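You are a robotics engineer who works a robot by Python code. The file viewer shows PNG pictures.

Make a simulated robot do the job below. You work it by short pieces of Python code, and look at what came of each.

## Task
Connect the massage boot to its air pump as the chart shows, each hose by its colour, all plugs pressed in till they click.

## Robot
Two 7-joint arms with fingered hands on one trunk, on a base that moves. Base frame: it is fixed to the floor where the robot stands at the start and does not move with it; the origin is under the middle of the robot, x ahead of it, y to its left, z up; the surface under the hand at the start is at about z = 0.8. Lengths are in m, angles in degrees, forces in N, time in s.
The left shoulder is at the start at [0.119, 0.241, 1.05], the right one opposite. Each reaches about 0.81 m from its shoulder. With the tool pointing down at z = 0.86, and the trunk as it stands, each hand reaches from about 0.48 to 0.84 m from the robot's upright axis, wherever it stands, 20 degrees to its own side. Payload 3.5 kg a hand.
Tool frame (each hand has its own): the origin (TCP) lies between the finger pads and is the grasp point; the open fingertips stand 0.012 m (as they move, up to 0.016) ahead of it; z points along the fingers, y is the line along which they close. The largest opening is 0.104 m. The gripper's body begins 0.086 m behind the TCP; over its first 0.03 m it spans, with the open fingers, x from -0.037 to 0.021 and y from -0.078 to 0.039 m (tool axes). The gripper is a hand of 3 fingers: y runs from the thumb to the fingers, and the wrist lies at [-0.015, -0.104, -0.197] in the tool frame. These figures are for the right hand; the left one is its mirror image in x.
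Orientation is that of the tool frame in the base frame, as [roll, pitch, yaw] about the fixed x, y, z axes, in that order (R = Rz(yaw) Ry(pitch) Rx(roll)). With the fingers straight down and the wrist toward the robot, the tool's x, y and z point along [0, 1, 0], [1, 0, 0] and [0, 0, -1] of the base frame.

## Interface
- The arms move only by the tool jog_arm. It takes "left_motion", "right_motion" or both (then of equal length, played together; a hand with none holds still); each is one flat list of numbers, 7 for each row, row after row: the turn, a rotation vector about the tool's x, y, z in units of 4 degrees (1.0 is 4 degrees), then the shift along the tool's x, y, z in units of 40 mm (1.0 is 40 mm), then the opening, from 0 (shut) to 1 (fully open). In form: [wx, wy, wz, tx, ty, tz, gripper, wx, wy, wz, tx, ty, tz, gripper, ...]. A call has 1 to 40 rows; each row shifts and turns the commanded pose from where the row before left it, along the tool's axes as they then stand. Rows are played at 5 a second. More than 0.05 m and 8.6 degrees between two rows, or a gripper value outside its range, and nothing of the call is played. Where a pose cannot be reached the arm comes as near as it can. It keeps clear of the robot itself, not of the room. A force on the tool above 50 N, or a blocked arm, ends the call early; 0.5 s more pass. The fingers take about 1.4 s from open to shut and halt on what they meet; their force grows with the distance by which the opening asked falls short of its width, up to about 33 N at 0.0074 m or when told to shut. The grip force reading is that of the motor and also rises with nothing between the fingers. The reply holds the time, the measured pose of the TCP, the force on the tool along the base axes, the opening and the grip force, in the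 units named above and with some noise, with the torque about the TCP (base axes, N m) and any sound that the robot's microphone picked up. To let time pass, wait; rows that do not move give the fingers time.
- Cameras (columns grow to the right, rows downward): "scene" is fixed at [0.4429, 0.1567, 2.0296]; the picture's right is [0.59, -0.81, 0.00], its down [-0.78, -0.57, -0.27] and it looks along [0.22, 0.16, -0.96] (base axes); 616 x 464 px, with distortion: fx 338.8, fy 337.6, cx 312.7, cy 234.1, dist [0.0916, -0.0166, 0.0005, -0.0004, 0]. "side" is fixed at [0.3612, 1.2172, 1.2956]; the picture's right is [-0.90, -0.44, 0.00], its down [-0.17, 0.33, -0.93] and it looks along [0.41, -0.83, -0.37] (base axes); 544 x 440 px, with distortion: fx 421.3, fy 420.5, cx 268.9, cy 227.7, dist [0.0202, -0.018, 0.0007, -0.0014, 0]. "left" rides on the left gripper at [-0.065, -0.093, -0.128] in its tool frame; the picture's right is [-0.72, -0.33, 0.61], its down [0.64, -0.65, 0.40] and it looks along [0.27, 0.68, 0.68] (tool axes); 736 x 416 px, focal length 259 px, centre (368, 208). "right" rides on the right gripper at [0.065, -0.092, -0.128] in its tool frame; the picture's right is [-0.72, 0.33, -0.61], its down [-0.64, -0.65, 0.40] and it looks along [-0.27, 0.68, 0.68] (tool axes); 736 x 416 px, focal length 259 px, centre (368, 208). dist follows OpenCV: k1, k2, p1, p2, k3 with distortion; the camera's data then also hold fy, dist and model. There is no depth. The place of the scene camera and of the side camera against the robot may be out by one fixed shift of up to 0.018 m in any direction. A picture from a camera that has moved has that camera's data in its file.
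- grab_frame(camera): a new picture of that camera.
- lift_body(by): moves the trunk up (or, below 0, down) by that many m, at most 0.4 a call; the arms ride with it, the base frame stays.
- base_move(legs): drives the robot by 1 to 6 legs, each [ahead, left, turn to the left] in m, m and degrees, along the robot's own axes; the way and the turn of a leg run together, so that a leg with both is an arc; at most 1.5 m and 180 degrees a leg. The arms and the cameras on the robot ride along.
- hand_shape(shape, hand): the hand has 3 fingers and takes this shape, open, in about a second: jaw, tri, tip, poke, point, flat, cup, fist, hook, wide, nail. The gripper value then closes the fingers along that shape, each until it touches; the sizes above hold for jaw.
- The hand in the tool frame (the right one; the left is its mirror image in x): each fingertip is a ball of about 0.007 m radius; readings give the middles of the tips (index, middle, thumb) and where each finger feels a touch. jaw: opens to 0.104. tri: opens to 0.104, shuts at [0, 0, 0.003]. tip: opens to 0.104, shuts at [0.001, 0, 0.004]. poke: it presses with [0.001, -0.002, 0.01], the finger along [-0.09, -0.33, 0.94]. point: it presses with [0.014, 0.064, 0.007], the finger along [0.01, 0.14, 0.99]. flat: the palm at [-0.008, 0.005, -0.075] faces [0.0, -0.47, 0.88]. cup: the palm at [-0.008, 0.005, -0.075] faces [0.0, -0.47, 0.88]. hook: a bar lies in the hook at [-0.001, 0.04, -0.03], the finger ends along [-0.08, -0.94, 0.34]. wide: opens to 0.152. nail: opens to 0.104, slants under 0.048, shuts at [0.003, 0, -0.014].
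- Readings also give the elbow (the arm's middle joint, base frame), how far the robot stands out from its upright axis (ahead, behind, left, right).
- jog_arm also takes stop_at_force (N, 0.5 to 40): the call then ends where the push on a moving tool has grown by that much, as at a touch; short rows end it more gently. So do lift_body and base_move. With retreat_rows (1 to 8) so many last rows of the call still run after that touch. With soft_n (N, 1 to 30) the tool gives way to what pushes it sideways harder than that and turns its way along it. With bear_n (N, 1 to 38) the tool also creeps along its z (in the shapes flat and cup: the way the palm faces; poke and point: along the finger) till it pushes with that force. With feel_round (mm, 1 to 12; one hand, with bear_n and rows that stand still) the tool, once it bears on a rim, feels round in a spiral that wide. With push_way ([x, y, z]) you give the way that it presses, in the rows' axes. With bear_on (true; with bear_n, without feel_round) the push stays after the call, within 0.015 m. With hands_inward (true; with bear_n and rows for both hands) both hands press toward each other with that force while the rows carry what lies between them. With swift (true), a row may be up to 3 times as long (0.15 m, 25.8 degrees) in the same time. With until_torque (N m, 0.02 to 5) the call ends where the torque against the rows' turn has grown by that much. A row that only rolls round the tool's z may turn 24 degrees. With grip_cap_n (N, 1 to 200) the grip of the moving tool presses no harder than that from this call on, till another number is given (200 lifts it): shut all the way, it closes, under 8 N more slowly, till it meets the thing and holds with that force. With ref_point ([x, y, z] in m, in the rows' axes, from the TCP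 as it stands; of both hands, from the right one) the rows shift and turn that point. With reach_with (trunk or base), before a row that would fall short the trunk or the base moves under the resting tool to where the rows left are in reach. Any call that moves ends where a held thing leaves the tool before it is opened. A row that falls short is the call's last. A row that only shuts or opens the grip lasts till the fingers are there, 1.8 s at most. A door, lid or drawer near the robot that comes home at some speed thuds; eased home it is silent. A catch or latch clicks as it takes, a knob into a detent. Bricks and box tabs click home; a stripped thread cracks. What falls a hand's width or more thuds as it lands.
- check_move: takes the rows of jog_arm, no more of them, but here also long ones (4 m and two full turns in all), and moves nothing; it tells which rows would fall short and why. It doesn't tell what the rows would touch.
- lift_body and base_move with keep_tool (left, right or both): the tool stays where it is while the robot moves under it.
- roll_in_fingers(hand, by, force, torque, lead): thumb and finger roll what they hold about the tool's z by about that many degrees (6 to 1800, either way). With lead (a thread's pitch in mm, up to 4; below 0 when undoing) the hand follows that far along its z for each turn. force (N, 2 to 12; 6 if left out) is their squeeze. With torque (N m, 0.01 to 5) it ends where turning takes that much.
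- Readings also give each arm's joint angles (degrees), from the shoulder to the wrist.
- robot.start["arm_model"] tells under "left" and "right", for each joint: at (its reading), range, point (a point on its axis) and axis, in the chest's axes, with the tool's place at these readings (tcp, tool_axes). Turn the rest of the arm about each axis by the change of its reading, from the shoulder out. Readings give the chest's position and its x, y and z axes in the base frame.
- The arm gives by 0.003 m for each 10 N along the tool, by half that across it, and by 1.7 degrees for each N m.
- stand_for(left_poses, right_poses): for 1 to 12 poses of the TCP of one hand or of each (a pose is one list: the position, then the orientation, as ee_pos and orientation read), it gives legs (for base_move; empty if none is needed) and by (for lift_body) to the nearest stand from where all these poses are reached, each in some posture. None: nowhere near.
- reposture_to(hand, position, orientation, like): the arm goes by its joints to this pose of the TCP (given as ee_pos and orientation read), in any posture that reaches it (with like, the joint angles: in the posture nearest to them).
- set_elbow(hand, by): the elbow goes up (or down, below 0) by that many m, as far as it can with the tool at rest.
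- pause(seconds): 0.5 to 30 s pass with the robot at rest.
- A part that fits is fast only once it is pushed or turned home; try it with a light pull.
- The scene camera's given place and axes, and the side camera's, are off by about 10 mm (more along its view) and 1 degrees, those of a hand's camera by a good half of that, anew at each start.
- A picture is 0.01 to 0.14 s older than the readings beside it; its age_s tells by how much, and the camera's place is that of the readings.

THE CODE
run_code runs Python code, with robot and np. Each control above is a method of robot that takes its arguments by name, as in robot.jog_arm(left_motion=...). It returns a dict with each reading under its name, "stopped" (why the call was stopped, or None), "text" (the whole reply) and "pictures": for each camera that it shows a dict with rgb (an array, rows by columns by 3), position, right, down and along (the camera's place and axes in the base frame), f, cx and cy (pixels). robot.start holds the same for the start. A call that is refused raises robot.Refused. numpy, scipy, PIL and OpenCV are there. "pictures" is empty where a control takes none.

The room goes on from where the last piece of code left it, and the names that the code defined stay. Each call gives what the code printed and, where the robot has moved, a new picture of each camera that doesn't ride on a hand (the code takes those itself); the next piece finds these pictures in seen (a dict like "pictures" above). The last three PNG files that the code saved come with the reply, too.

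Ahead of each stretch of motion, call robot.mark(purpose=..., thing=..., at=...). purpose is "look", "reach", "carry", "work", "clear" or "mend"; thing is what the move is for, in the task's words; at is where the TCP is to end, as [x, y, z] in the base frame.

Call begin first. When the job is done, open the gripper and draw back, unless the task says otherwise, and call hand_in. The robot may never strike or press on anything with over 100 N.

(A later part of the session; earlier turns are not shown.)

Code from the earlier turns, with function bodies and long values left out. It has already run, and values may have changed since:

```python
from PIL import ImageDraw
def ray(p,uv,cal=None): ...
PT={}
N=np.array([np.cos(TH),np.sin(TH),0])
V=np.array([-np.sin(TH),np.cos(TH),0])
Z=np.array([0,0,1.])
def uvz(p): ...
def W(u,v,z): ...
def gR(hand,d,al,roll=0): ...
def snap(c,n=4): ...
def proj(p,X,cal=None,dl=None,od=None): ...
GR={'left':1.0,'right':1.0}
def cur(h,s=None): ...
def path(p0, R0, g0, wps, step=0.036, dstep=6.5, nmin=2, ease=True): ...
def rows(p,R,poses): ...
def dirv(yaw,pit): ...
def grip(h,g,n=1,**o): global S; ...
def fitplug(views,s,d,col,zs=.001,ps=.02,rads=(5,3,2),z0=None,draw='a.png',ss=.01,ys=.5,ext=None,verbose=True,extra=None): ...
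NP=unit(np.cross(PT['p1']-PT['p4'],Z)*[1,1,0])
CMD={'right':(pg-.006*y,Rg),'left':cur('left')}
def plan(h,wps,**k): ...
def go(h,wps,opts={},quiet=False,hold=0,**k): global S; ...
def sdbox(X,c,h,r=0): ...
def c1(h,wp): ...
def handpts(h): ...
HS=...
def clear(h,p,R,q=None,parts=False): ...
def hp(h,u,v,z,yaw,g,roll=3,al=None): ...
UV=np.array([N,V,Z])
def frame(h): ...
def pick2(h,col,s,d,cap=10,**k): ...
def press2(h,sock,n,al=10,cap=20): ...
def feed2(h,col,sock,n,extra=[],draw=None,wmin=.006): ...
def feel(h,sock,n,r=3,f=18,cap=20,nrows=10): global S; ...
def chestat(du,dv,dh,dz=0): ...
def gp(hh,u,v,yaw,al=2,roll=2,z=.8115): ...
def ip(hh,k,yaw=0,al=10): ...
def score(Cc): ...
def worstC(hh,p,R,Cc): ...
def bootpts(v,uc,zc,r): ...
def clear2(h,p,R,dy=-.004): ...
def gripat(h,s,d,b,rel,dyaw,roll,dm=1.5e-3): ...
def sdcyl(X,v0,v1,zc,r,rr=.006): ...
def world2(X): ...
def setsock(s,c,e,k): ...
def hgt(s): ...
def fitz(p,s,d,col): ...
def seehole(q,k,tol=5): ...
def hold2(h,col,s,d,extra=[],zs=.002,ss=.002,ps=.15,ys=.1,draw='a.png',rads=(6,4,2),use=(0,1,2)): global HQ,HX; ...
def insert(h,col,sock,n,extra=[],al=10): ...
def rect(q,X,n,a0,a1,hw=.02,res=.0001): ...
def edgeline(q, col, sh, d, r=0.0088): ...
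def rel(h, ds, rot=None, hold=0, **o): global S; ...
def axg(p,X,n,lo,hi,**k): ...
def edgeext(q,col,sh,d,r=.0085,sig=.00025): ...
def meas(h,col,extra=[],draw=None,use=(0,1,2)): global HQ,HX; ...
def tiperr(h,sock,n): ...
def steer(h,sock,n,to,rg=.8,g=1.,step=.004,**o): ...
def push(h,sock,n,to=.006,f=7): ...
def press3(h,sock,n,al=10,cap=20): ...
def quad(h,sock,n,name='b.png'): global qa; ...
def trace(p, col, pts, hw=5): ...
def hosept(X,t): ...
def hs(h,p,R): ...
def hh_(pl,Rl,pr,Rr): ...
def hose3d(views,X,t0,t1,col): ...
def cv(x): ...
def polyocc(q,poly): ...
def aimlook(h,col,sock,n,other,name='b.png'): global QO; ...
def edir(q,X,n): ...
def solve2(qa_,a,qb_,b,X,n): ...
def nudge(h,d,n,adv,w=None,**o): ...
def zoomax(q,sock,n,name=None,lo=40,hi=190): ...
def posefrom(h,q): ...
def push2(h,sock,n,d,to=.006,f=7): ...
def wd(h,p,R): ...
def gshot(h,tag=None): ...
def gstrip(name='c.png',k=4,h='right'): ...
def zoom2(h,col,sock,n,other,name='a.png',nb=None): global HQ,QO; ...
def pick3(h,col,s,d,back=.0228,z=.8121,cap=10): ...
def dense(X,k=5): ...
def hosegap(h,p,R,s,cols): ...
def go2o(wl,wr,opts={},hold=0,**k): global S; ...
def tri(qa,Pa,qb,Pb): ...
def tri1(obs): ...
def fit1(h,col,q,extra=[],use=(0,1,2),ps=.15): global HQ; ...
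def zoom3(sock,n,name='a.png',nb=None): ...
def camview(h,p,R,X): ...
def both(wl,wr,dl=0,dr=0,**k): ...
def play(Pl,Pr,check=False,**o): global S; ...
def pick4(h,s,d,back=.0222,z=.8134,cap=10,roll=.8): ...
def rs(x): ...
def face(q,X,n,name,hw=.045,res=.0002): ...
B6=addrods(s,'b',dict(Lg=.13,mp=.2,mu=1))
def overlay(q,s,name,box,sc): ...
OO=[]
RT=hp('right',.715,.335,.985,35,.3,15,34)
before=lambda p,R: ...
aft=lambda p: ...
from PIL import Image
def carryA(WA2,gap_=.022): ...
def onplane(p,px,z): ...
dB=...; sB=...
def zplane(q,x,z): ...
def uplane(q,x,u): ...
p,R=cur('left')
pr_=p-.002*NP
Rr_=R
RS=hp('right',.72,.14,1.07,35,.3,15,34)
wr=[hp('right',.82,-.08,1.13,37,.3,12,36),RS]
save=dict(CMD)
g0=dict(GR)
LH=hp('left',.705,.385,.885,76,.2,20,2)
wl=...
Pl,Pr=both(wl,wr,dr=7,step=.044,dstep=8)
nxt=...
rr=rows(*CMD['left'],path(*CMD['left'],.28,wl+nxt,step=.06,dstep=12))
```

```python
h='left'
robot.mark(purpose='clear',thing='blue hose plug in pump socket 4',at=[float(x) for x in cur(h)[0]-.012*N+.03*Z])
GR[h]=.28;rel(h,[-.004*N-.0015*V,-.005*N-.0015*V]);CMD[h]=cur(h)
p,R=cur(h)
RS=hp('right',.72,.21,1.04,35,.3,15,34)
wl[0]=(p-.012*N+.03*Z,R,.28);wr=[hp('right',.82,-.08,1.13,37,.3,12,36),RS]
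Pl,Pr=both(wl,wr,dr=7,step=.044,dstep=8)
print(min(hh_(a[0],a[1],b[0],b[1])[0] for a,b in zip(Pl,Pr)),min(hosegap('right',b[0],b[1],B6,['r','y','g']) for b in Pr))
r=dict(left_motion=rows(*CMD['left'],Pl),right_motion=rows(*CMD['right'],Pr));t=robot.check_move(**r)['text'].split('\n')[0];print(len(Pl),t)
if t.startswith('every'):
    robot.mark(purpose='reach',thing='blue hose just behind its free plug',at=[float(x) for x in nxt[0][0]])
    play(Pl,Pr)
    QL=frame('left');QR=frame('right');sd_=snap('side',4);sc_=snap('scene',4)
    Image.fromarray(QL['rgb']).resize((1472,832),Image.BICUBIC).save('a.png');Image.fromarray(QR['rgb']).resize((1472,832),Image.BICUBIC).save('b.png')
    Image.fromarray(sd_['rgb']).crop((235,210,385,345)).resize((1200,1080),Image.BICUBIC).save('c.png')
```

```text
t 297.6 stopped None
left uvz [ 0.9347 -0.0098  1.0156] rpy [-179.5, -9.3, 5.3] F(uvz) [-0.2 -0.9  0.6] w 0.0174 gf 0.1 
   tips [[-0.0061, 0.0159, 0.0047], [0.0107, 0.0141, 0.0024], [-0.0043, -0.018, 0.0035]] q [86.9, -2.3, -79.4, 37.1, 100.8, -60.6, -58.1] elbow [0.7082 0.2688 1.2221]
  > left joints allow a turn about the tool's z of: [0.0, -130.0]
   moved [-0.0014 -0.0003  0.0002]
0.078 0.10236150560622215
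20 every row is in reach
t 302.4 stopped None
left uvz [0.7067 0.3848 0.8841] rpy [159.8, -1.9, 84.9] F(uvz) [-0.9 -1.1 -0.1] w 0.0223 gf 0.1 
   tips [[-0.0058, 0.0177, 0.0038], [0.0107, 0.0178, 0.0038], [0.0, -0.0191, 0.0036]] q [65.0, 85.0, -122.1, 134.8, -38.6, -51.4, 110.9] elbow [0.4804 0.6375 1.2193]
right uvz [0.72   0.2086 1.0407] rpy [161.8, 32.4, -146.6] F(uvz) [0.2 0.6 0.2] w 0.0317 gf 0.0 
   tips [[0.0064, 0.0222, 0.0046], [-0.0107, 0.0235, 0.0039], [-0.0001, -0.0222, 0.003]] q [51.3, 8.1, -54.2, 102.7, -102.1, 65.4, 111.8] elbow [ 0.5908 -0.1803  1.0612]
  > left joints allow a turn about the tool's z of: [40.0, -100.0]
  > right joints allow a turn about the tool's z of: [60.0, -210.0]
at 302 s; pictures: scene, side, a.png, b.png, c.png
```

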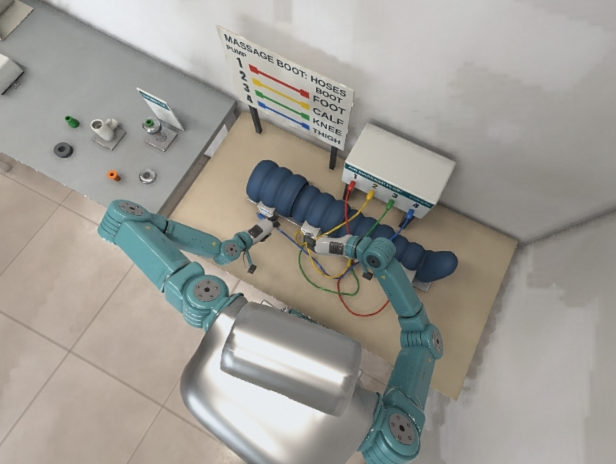

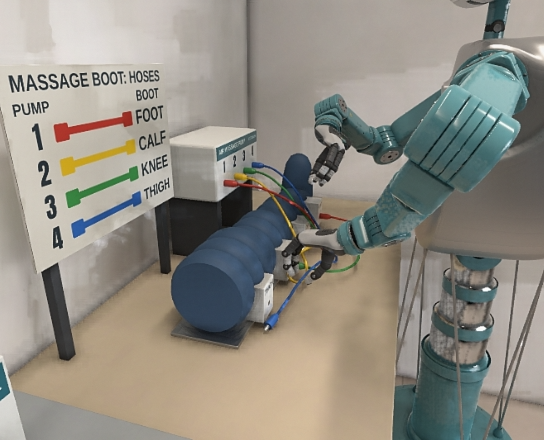

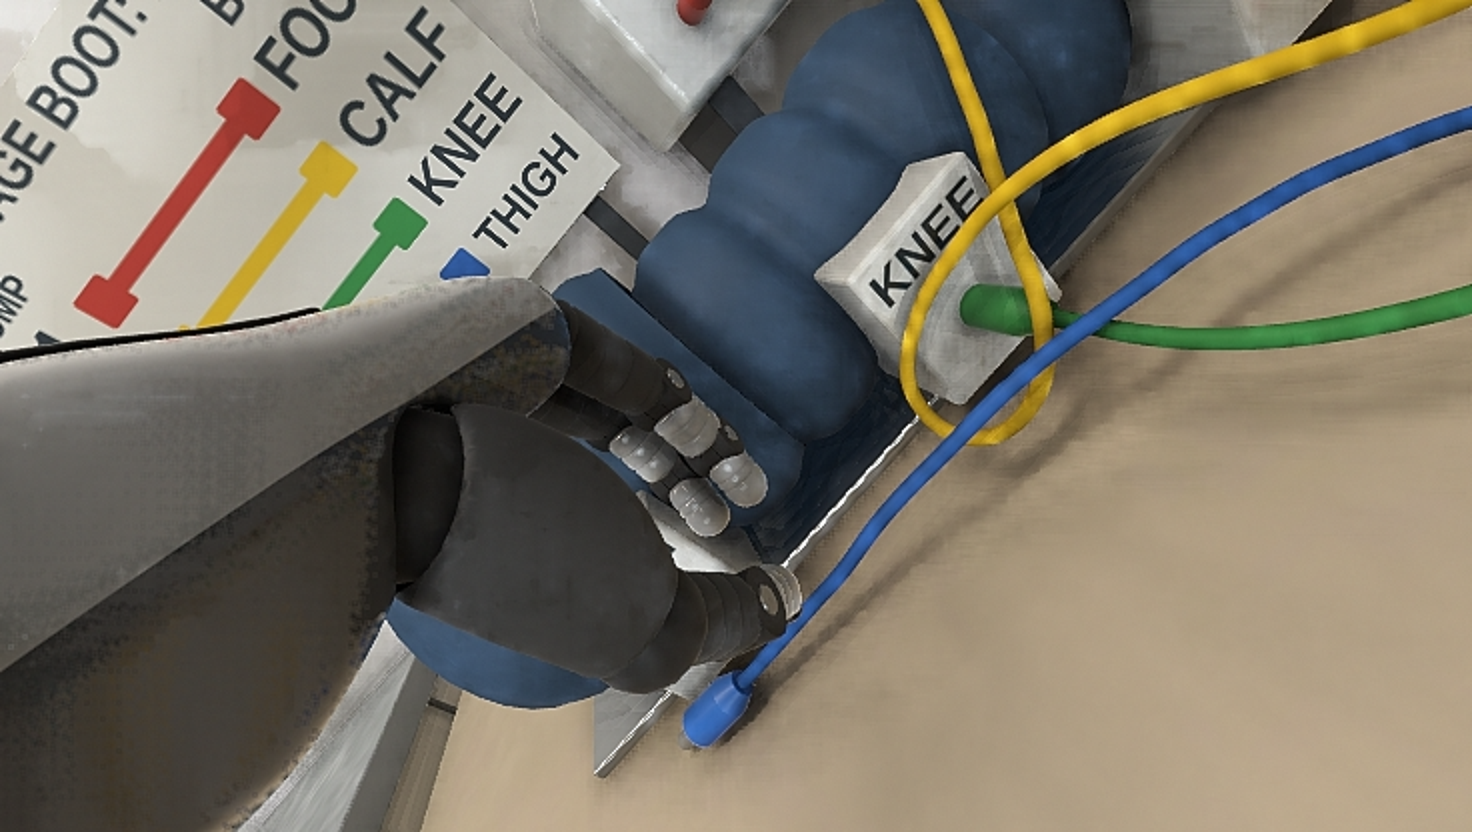

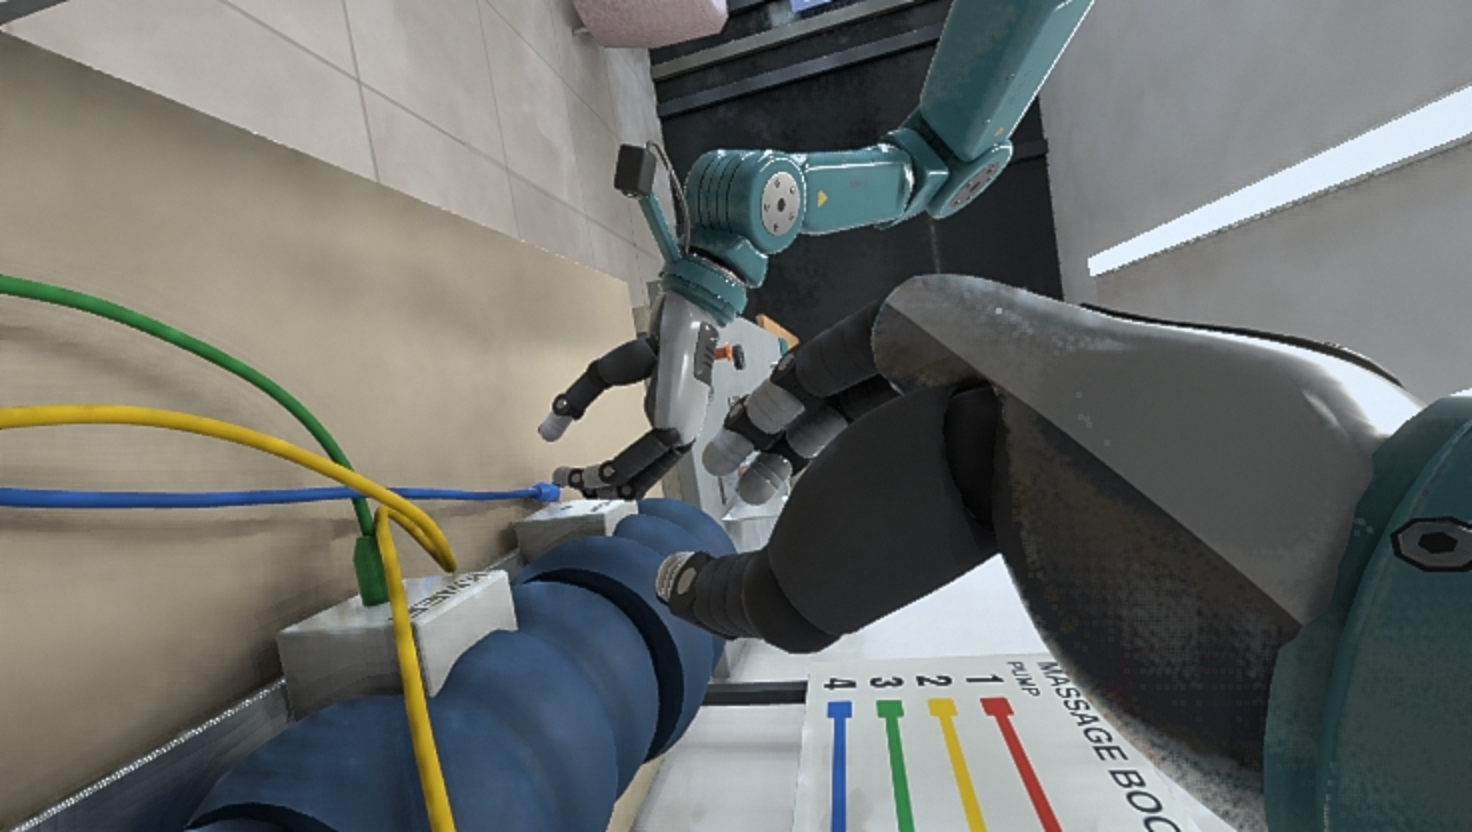

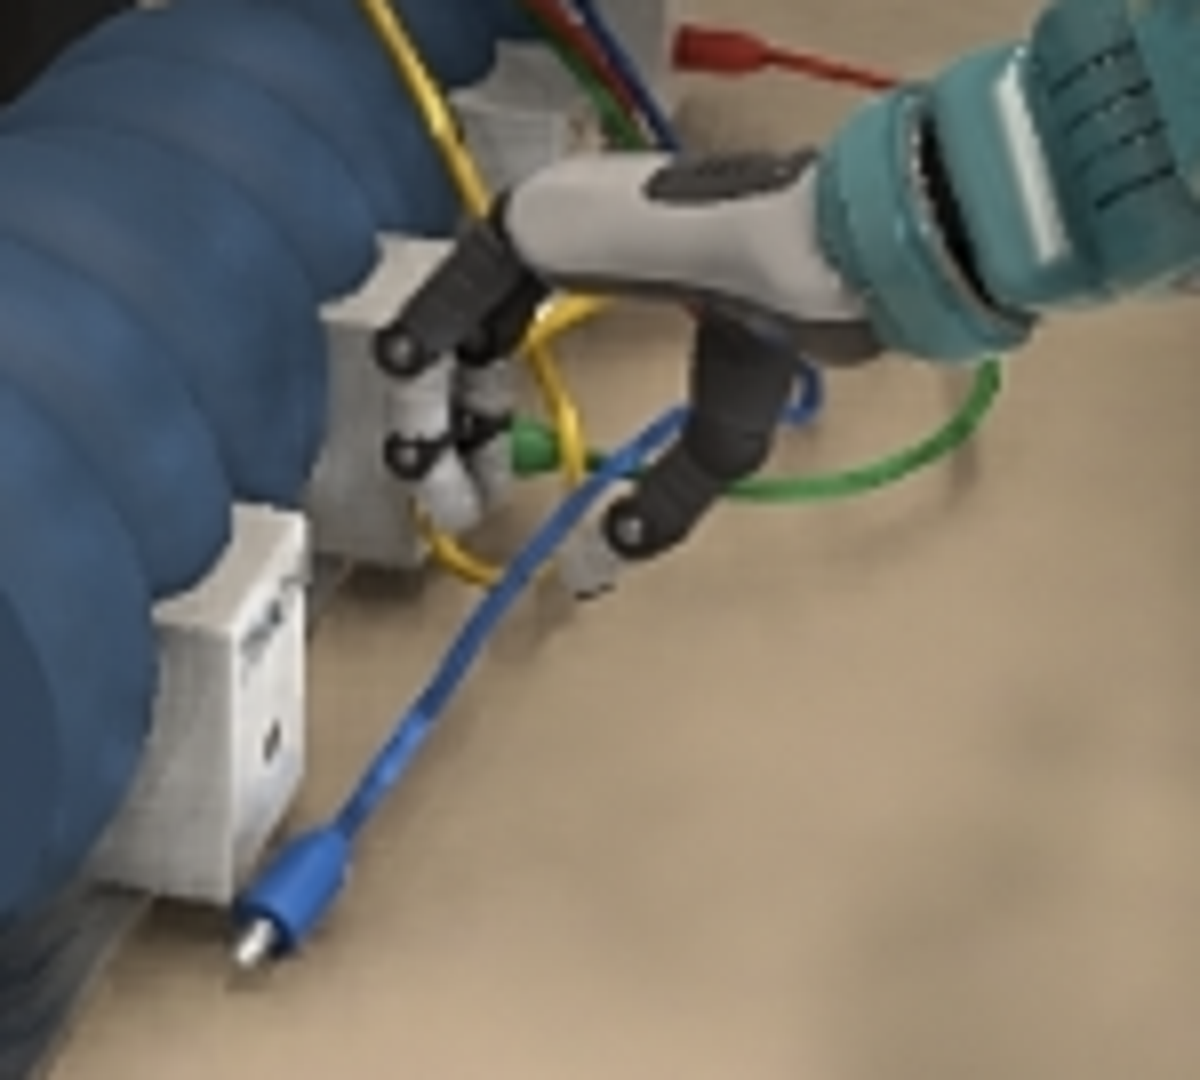

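```python
Lp=np.array([(748,680),(775,648),(810,607),(845,570),(880,522),(925,472),(965,432),(1010,385),(1060,343),(1120,300),(1190,252),(1280,195),(1370,155),(1460,120)])/2-.25
Rp=np.array([(530,492),(490,496),(450,495),(410,492),(330,494),(280,496),(200,499),(100,499),(10,497)])/2-.25
Sp=np.array([(340,830),(385,770),(425,712),(470,645),(505,595),(555,530),(610,470),(670,425),(720,402),(800,405)])/8-.5+[235,210]
def polyd(P,x):
    a,b=P[:-1],P[1:];t=np.clip(((x-a)*(b-a)).sum(1)/((b-a)**2).sum(1),0,1);return np.linalg.norm(a+t[:,None]*(b-a)-x,axis=1).min()
HB=[]
for x in Lp:
    t,d=ray(QL,x);ls=np.arange(.08,.4,.0005)
    eR=np.array([polyd(Rp,proj(QR,t+l*d)[0]) for l in ls]);eS=np.array([polyd(Sp,proj(sd_,t+l*d)[0]) for l in ls])
    a,b=t+ls[eR.argmin()]*d,t+ls[eS.argmin()]*d;HB.append(a);print(uvz(a),round(eR.min(),1),'|',uvz(b),round(eS.min(),1))
HB=np.array(HB)
sB,dB=fitplug([QL,sd_],sB,dB,'b',zs=.001,ss=.006,ps=.05,ys=.3,rads=(4,2,1.5),draw='a.png')
print('yellow curl',uvz(tri1([(QL,(975/2,440/2)),(sd_,(235+490/8-.5,210+580/8-.5))])))
```

```text
[0.7403 0.446  0.815 ] 1.3 | [0.7376 0.4445 0.8175] 1.1
[0.7362 0.426  0.8198] 0.0 | [0.7379 0.4269 0.8182] 0.0
[0.7322 0.4025 0.8245] 0.0 | [0.7322 0.4025 0.8245] 0.0
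[0.7291 0.3818 0.8271] 0.1 | [0.7298 0.3819 0.8264] 0.0
[0.7245 0.3589 0.8345] 0.1 | [0.7234 0.3589 0.8355] 0.0
[0.7191 0.3353 0.8396] 0.1 | [0.7184 0.3354 0.8403] 0.0
[0.7146 0.317  0.8427] 0.1 | [0.7153 0.3169 0.842 ] 0.0
[0.7094 0.2979 0.8468] 0.0 | [0.7084 0.2983 0.8478] 0.0
[0.7051 0.2798 0.8475] 0.2 | [0.7054 0.2796 0.8472] 0.0
[0.7009 0.2603 0.8457] 0.1 | [0.7006 0.2605 0.846 ] 0.0
[0.6964 0.2392 0.843 ] 0.2 | [0.6976 0.2381 0.8418] 0.0
[0.6912 0.2141 0.8384] 0.2 | [0.6846 0.2218 0.8457] 0.3
[0.6856 0.193  0.8304] 0.2 | [0.7225 0.1398 0.7843] 0.0
[0.6797 0.1742 0.8223] 0.2 | [0.6786 0.1759 0.8237] 0.0
shoulder [0.7493 0.4815 0.8095] yaw 79.6 pitch -7.2 sd [0.0006 0.0007 0.0006] [1.6 1.5] n [68, 18] rms 0.37
   res px [array([-0.9, -1.2]), array([0.2, 0.4])]
yellow curl [0.7329 0.3118 0.8211]
at 302 s; pictures: a.png
```

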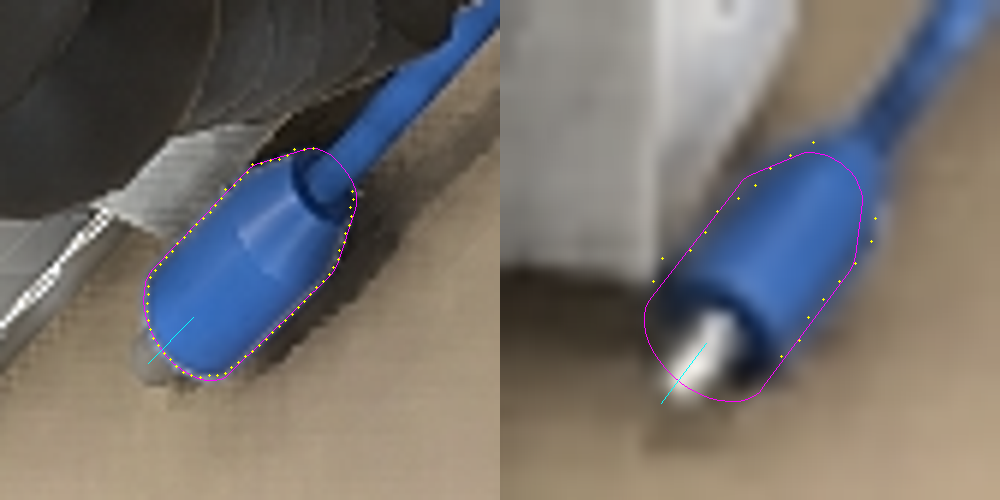

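```python
def blockgap(h,p,R,dy=0.):
    m=np.array([-1,1,1.]) if h=='left' else np.ones(3);H=HS[:,:3].copy()
    H[:36,1]+=np.sign(H[:36,1])*dy*np.clip((H[:36,2]+.08)/.085,0,1)
    A,w=handpts(h);X=(np.vstack([H*m,A])@R.T+p)@UV.T;r=np.r_[HS[:,3],np.zeros(len(A))]
    a=sdbox(X,np.array([.788,.448,.855]),np.array([.03,.03,.04]))[0]-r;b=np.hypot(X[:,0]-.853,X[:,2]-.882)-.078-r
    return round(a.min(),4),int(a.argmin()),round(b.min(),4),int(b.argmin()),round((X[:,2]-r).min()-.8,4)
P=W(.7285,.378,.8283)
for lean in (22,26,30,34):
  for al in (0,-8):
    R_=gR('left',dirv(np.radians(79),0),al,-lean);p_=P-.001*R_[:,2]-.002*R_[:,0]
    print(lean,al,blockgap('left',p_,R_,-.005),round(hosegap('left',p_,R_,B6,['r','y','g']),3),round(wd('left',p_,R_),3),uvz(p_+R_@np.array([-.068,-.095,-.131])))
R_=gR('left',dirv(np.radians(79),0),-5,-29);p_=P-.001*R_[:,2]-.002*R_[:,0]
WH=[(p_-.025*R_[:,2],R_,.2),(p_,R_,.2)]
OUT=hp('left',.642,.388,.823,74,0,14,-2)
c1('left',WH+[OUT])
# where the boot's front really is, from the left and right pictures
def overlay(q,pts,name,s=2):
    im=Image.fromarray(q['rgb']).resize((q['rgb'].shape[1]*s,q['rgb'].shape[0]*s),Image.BICUBIC);d=ImageDraw.Draw(im)
    for x in proj(q,np.array(pts)): x=(x+.5)*s;d.ellipse([x[0]-1.5,x[1]-1.5,x[0]+1.5,x[1]+1.5],fill=(255,0,255))
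    im.save(name)
ring=[W(.853+.078*np.cos(t),vv,.882+.078*np.sin(t)) for t in np.linspace(0,6.28,60) for vv in (.39,)]
blk=[W(.758,vv,zz) for vv in(.418,.478) for zz in np.linspace(.815,.895,9)]
overlay(QR,ring+blk+[P],'a.png');overlay(QL,ring+blk+[P],'b.png')
```

```text
22 0 (np.float64(0.0213), 2, np.float64(0.0084), 3, np.float64(0.0095)) 0.016 0.333 [0.5801 0.3355 0.9151]
22 -8 (np.float64(0.0148), 2, np.float64(0.0069), 3, np.float64(0.0098)) 0.018 0.346 [0.5807 0.3548 0.9229]
26 0 (np.float64(0.0215), 3, np.float64(0.0115), 3, np.float64(0.0083)) 0.017 0.34 [0.5745 0.3366 0.9053]
26 -8 (np.float64(0.0159), 2, np.float64(0.0098), 3, np.float64(0.0086)) 0.018 0.353 [0.5745 0.356  0.9129]
30 0 (np.float64(0.0214), 3, np.float64(0.0148), 3, np.float64(0.0072)) 0.017 0.348 [0.5696 0.3376 0.8951]
30 -8 (np.float64(0.0169), 3, np.float64(0.0129), 3, np.float64(0.0074)) 0.018 0.361 [0.5691 0.3571 0.9024]
34 0 (np.float64(0.0218), 3, np.float64(0.0175), 6, np.float64(0.0061)) 0.018 0.358 [0.5654 0.3384 0.8846]
34 -8 (np.float64(0.0172), 3, np.float64(0.0159), 5, np.float64(0.0064)) 0.019 0.371 [0.5644 0.358  0.8916]
8 every row is in reach
at 302 s; pictures: scene, side, a.png, b.png
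```

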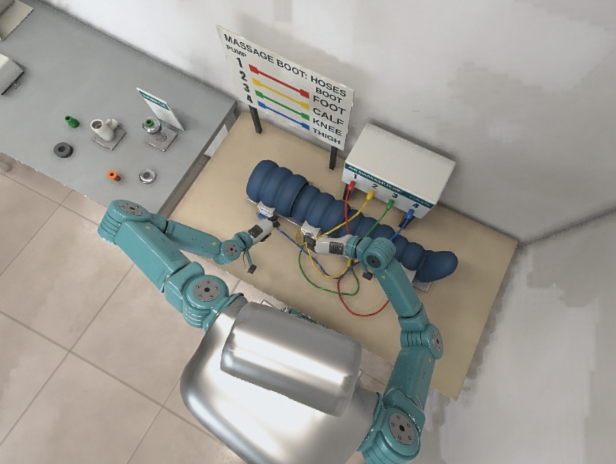

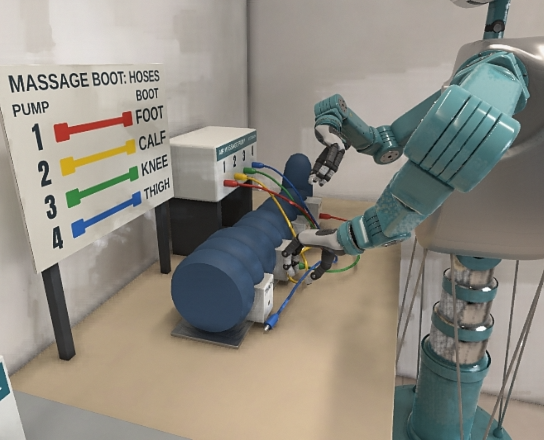

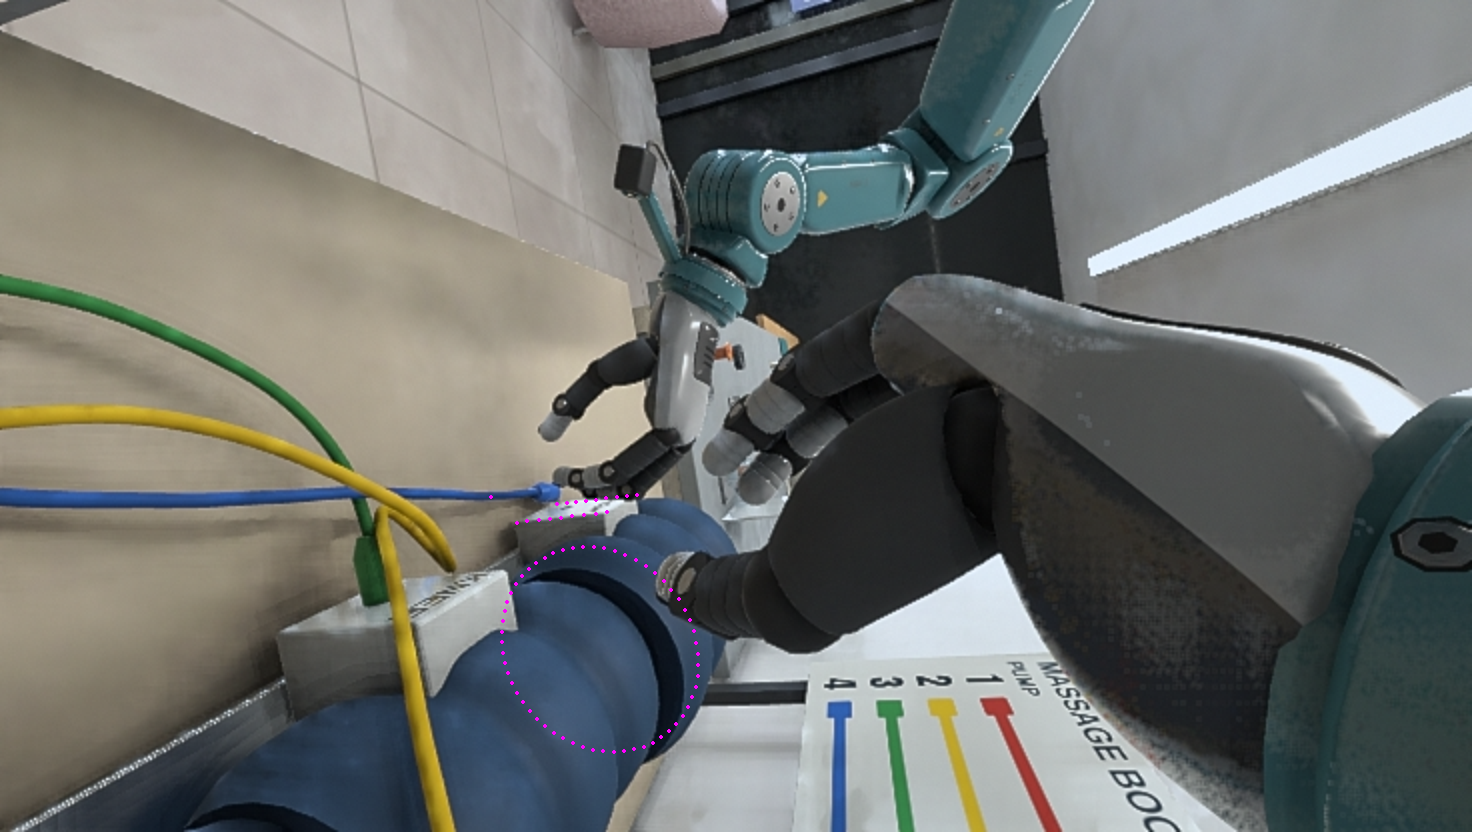

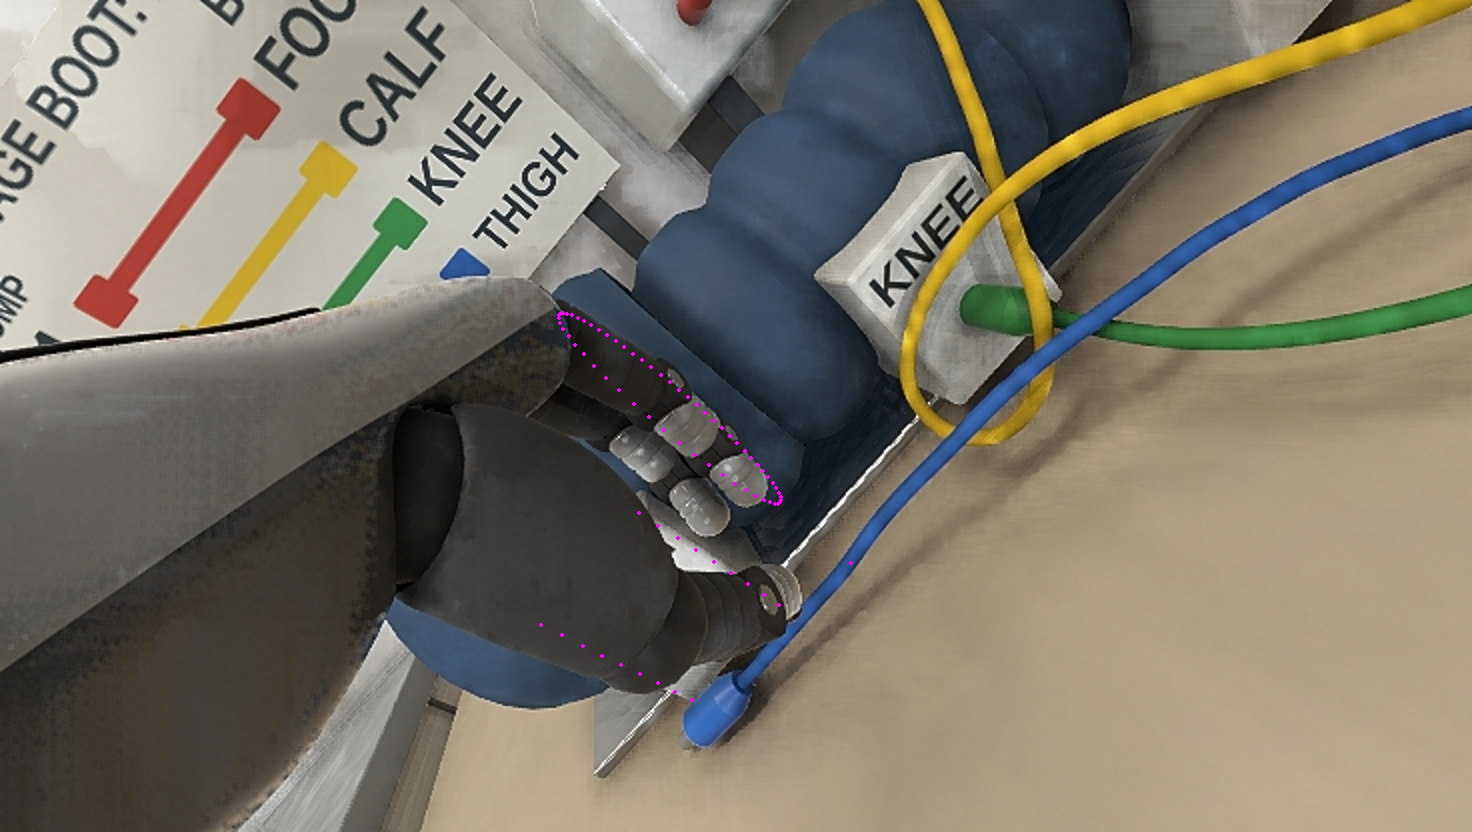

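```python
h='left'
R_=gR('left',dirv(np.radians(79),0),-3,-30);p_=P-.001*R_[:,2]-.002*R_[:,0]
go(h,[(p_-.026*R_[:,2]+.002*Z,R_,.2),(p_,R_,.2)],step=.022,dstep=6)
QL=frame('left');QR=frame('right');sd_=snap('side',2)
Image.fromarray(QL['rgb']).crop((270,170,490,330)).resize((1100,800),Image.BICUBIC).save('a.png');Image.fromarray(QR['rgb']).crop((190,190,330,300)).resize((1120,880),Image.BICUBIC).save('b.png')
Image.fromarray(sd_['rgb']).crop((235,240,355,345)).resize((960,840),Image.BICUBIC).save('c.png')
```

```text
t 304.1 stopped None
left uvz [0.7273 0.3765 0.8295] rpy [150.3, 2.8, 85.9] F(uvz) [ 0.5 -0.3 -0.3] w 0.0223 gf 0.1 
   tips [[-0.0058, 0.0177, 0.0038], [0.0107, 0.0178, 0.0038], [0.0, -0.0191, 0.0036]] q [54.5, 71.3, -122.2, 117.3, -58.6, -61.3, 134.9] elbow [0.5226 0.6078 1.1696]
  > left joints allow a turn about the tool's z of: [80.0, -150.0]
   err [-0.0003  0.0003  0.0002] [-0.18  0.35  0.04]
at 304 s; pictures: scene, side, a.png, b.png, c.png
```

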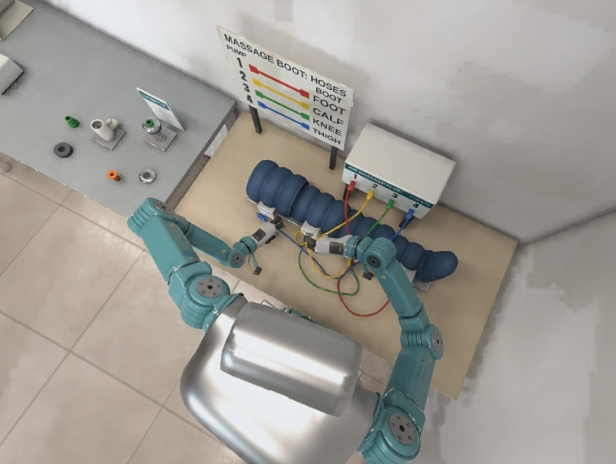

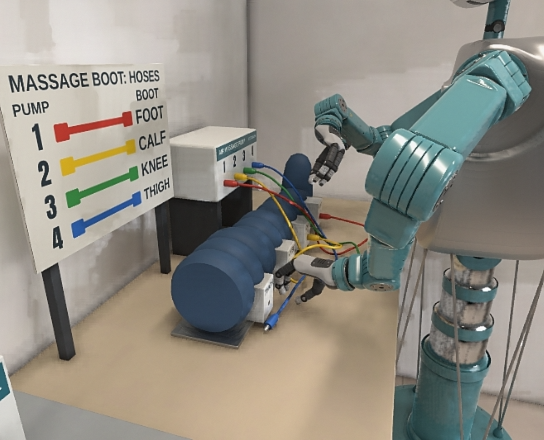

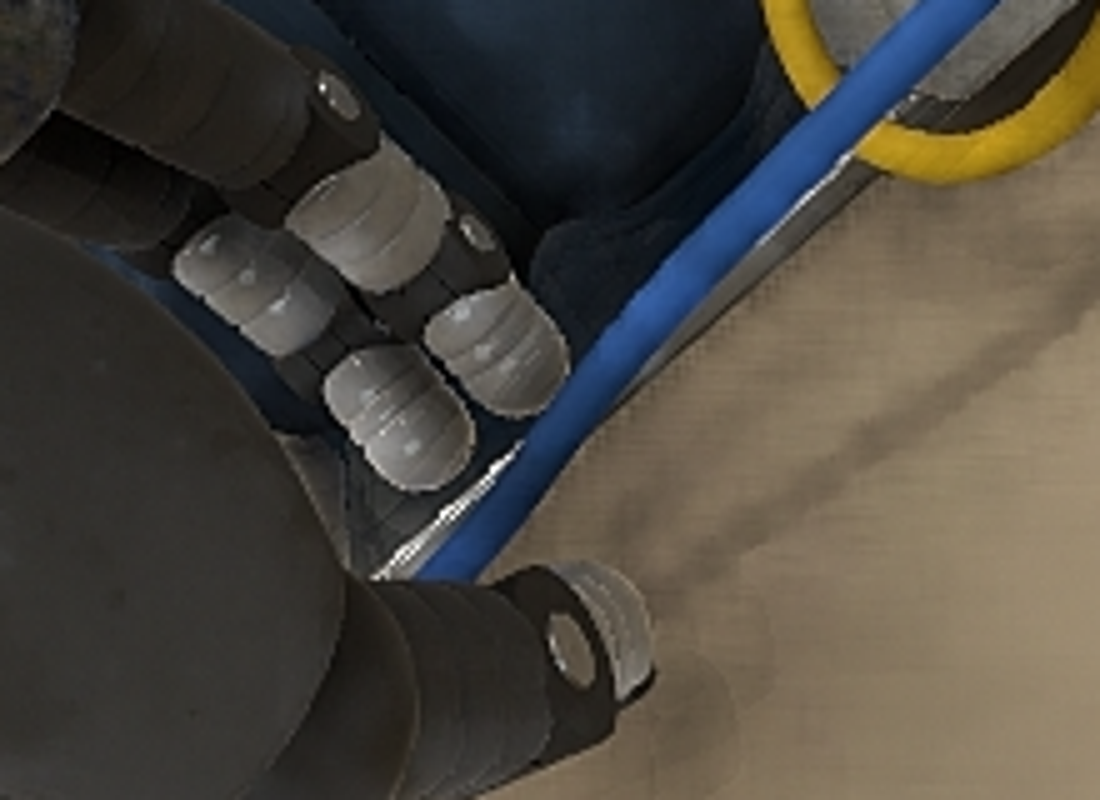

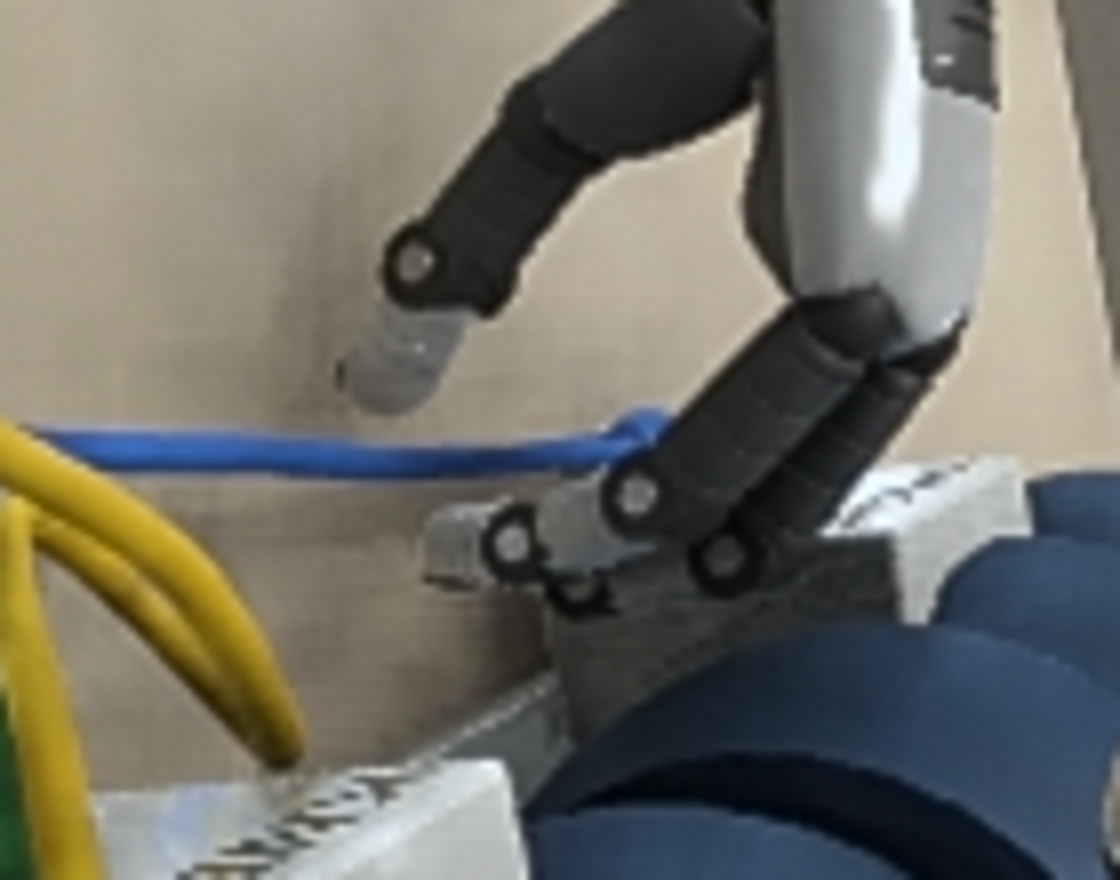

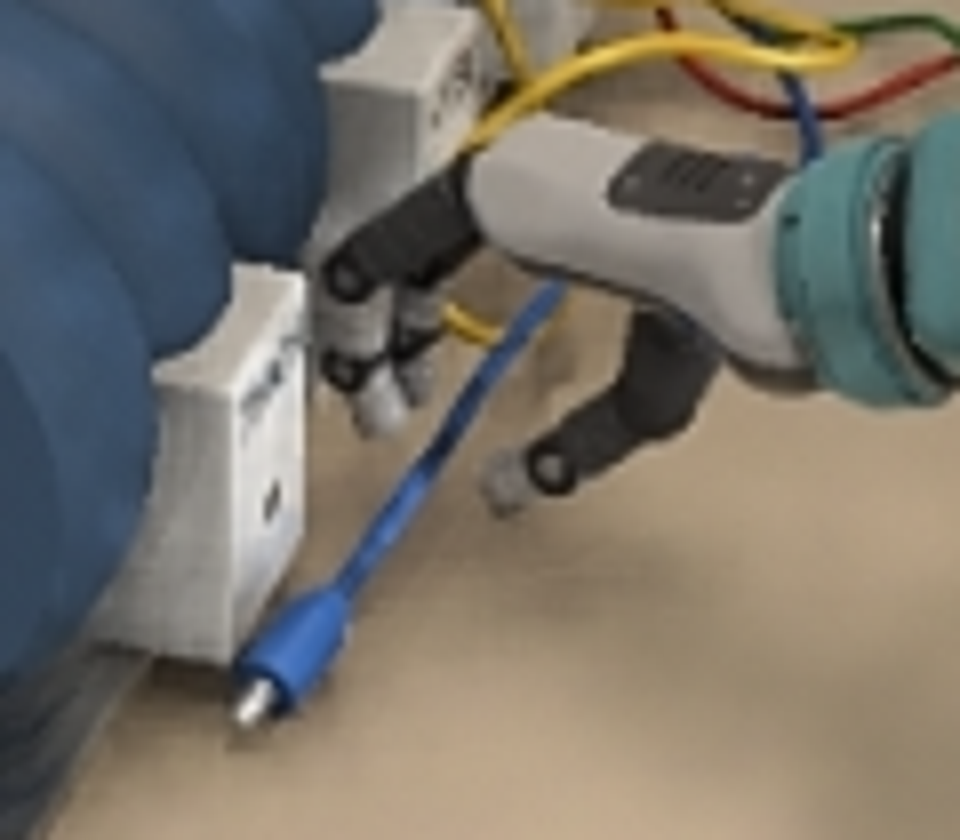

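```python
grip(h,0.,grip_cap_n=4)
OUT=hp('left',.645,.386,.8215,76,0,6,0)
robot.mark(purpose='carry',thing='blue hose: draw its free plug out from the THIGH block',at=[float(x) for x in OUT[0]])
c1(h,[hp('left',.69,.381,.828,78,0,22,-2),OUT])
go(h,[hp('left',.69,.381,.828,78,0,22,-2),OUT],step=.018,dstep=5)
QL=frame('left');QR=frame('right');sd_=snap('side',2)
Image.fromarray(QL['rgb']).resize((1472,832),Image.BICUBIC).save('a.png');Image.fromarray(QR['rgb']).crop((100,110,380,330)).resize((1120,880),Image.BICUBIC).save('b.png')
Image.fromarray(sd_['rgb']).crop((235,240,385,355)).resize((1200,920),Image.BICUBIC).save('c.png')
```

```text
t 305.4 stopped None
left uvz [0.7272 0.3764 0.8295] rpy [150.3, 2.8, 85.9] F(uvz) [-0.2 -0.5 -0.4] w 0.0 gf 3.8 
   tips [[-0.0067, 0.0055, 0.0042], [0.0118, 0.0035, 0.0064], [0.0007, -0.0128, 0.0047]] q [54.5, 71.3, -122.2, 117.3, -58.6, -61.3, 134.9] elbow [0.5226 0.6078 1.1696]
  > left_mean force: [-0.1, -0.06, 0.34]
  > right_mean force: [0.12, 0.07, -0.03]
  > left joints allow a turn about the tool's z of: [80.0, -150.0]
6 every row is in reach
t 307.8 stopped None
left uvz [0.6438 0.387  0.8214] rpy [174.3, 0.0, 84.5] F(uvz) [-0.9 -0.6 -0.3] w 0.0 gf 3.9 
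   tips [[-0.0067, 0.0055, 0.0042], [0.0112, 0.0034, 0.0047], [-0.0005, -0.0117, 0.0051]] q [59.1, 81.0, -123.6, 131.8, -29.4, -49.5, 107.5] elbow [0.4951 0.6258 1.2016]
  > left joints allow a turn about the tool's z of: [40.0, -100.0]
   err [-0.0012  0.001  -0.0001] [0.03 0.3  0.15]
at 308 s; pictures: scene, side, a.png, b.png, c.png
```

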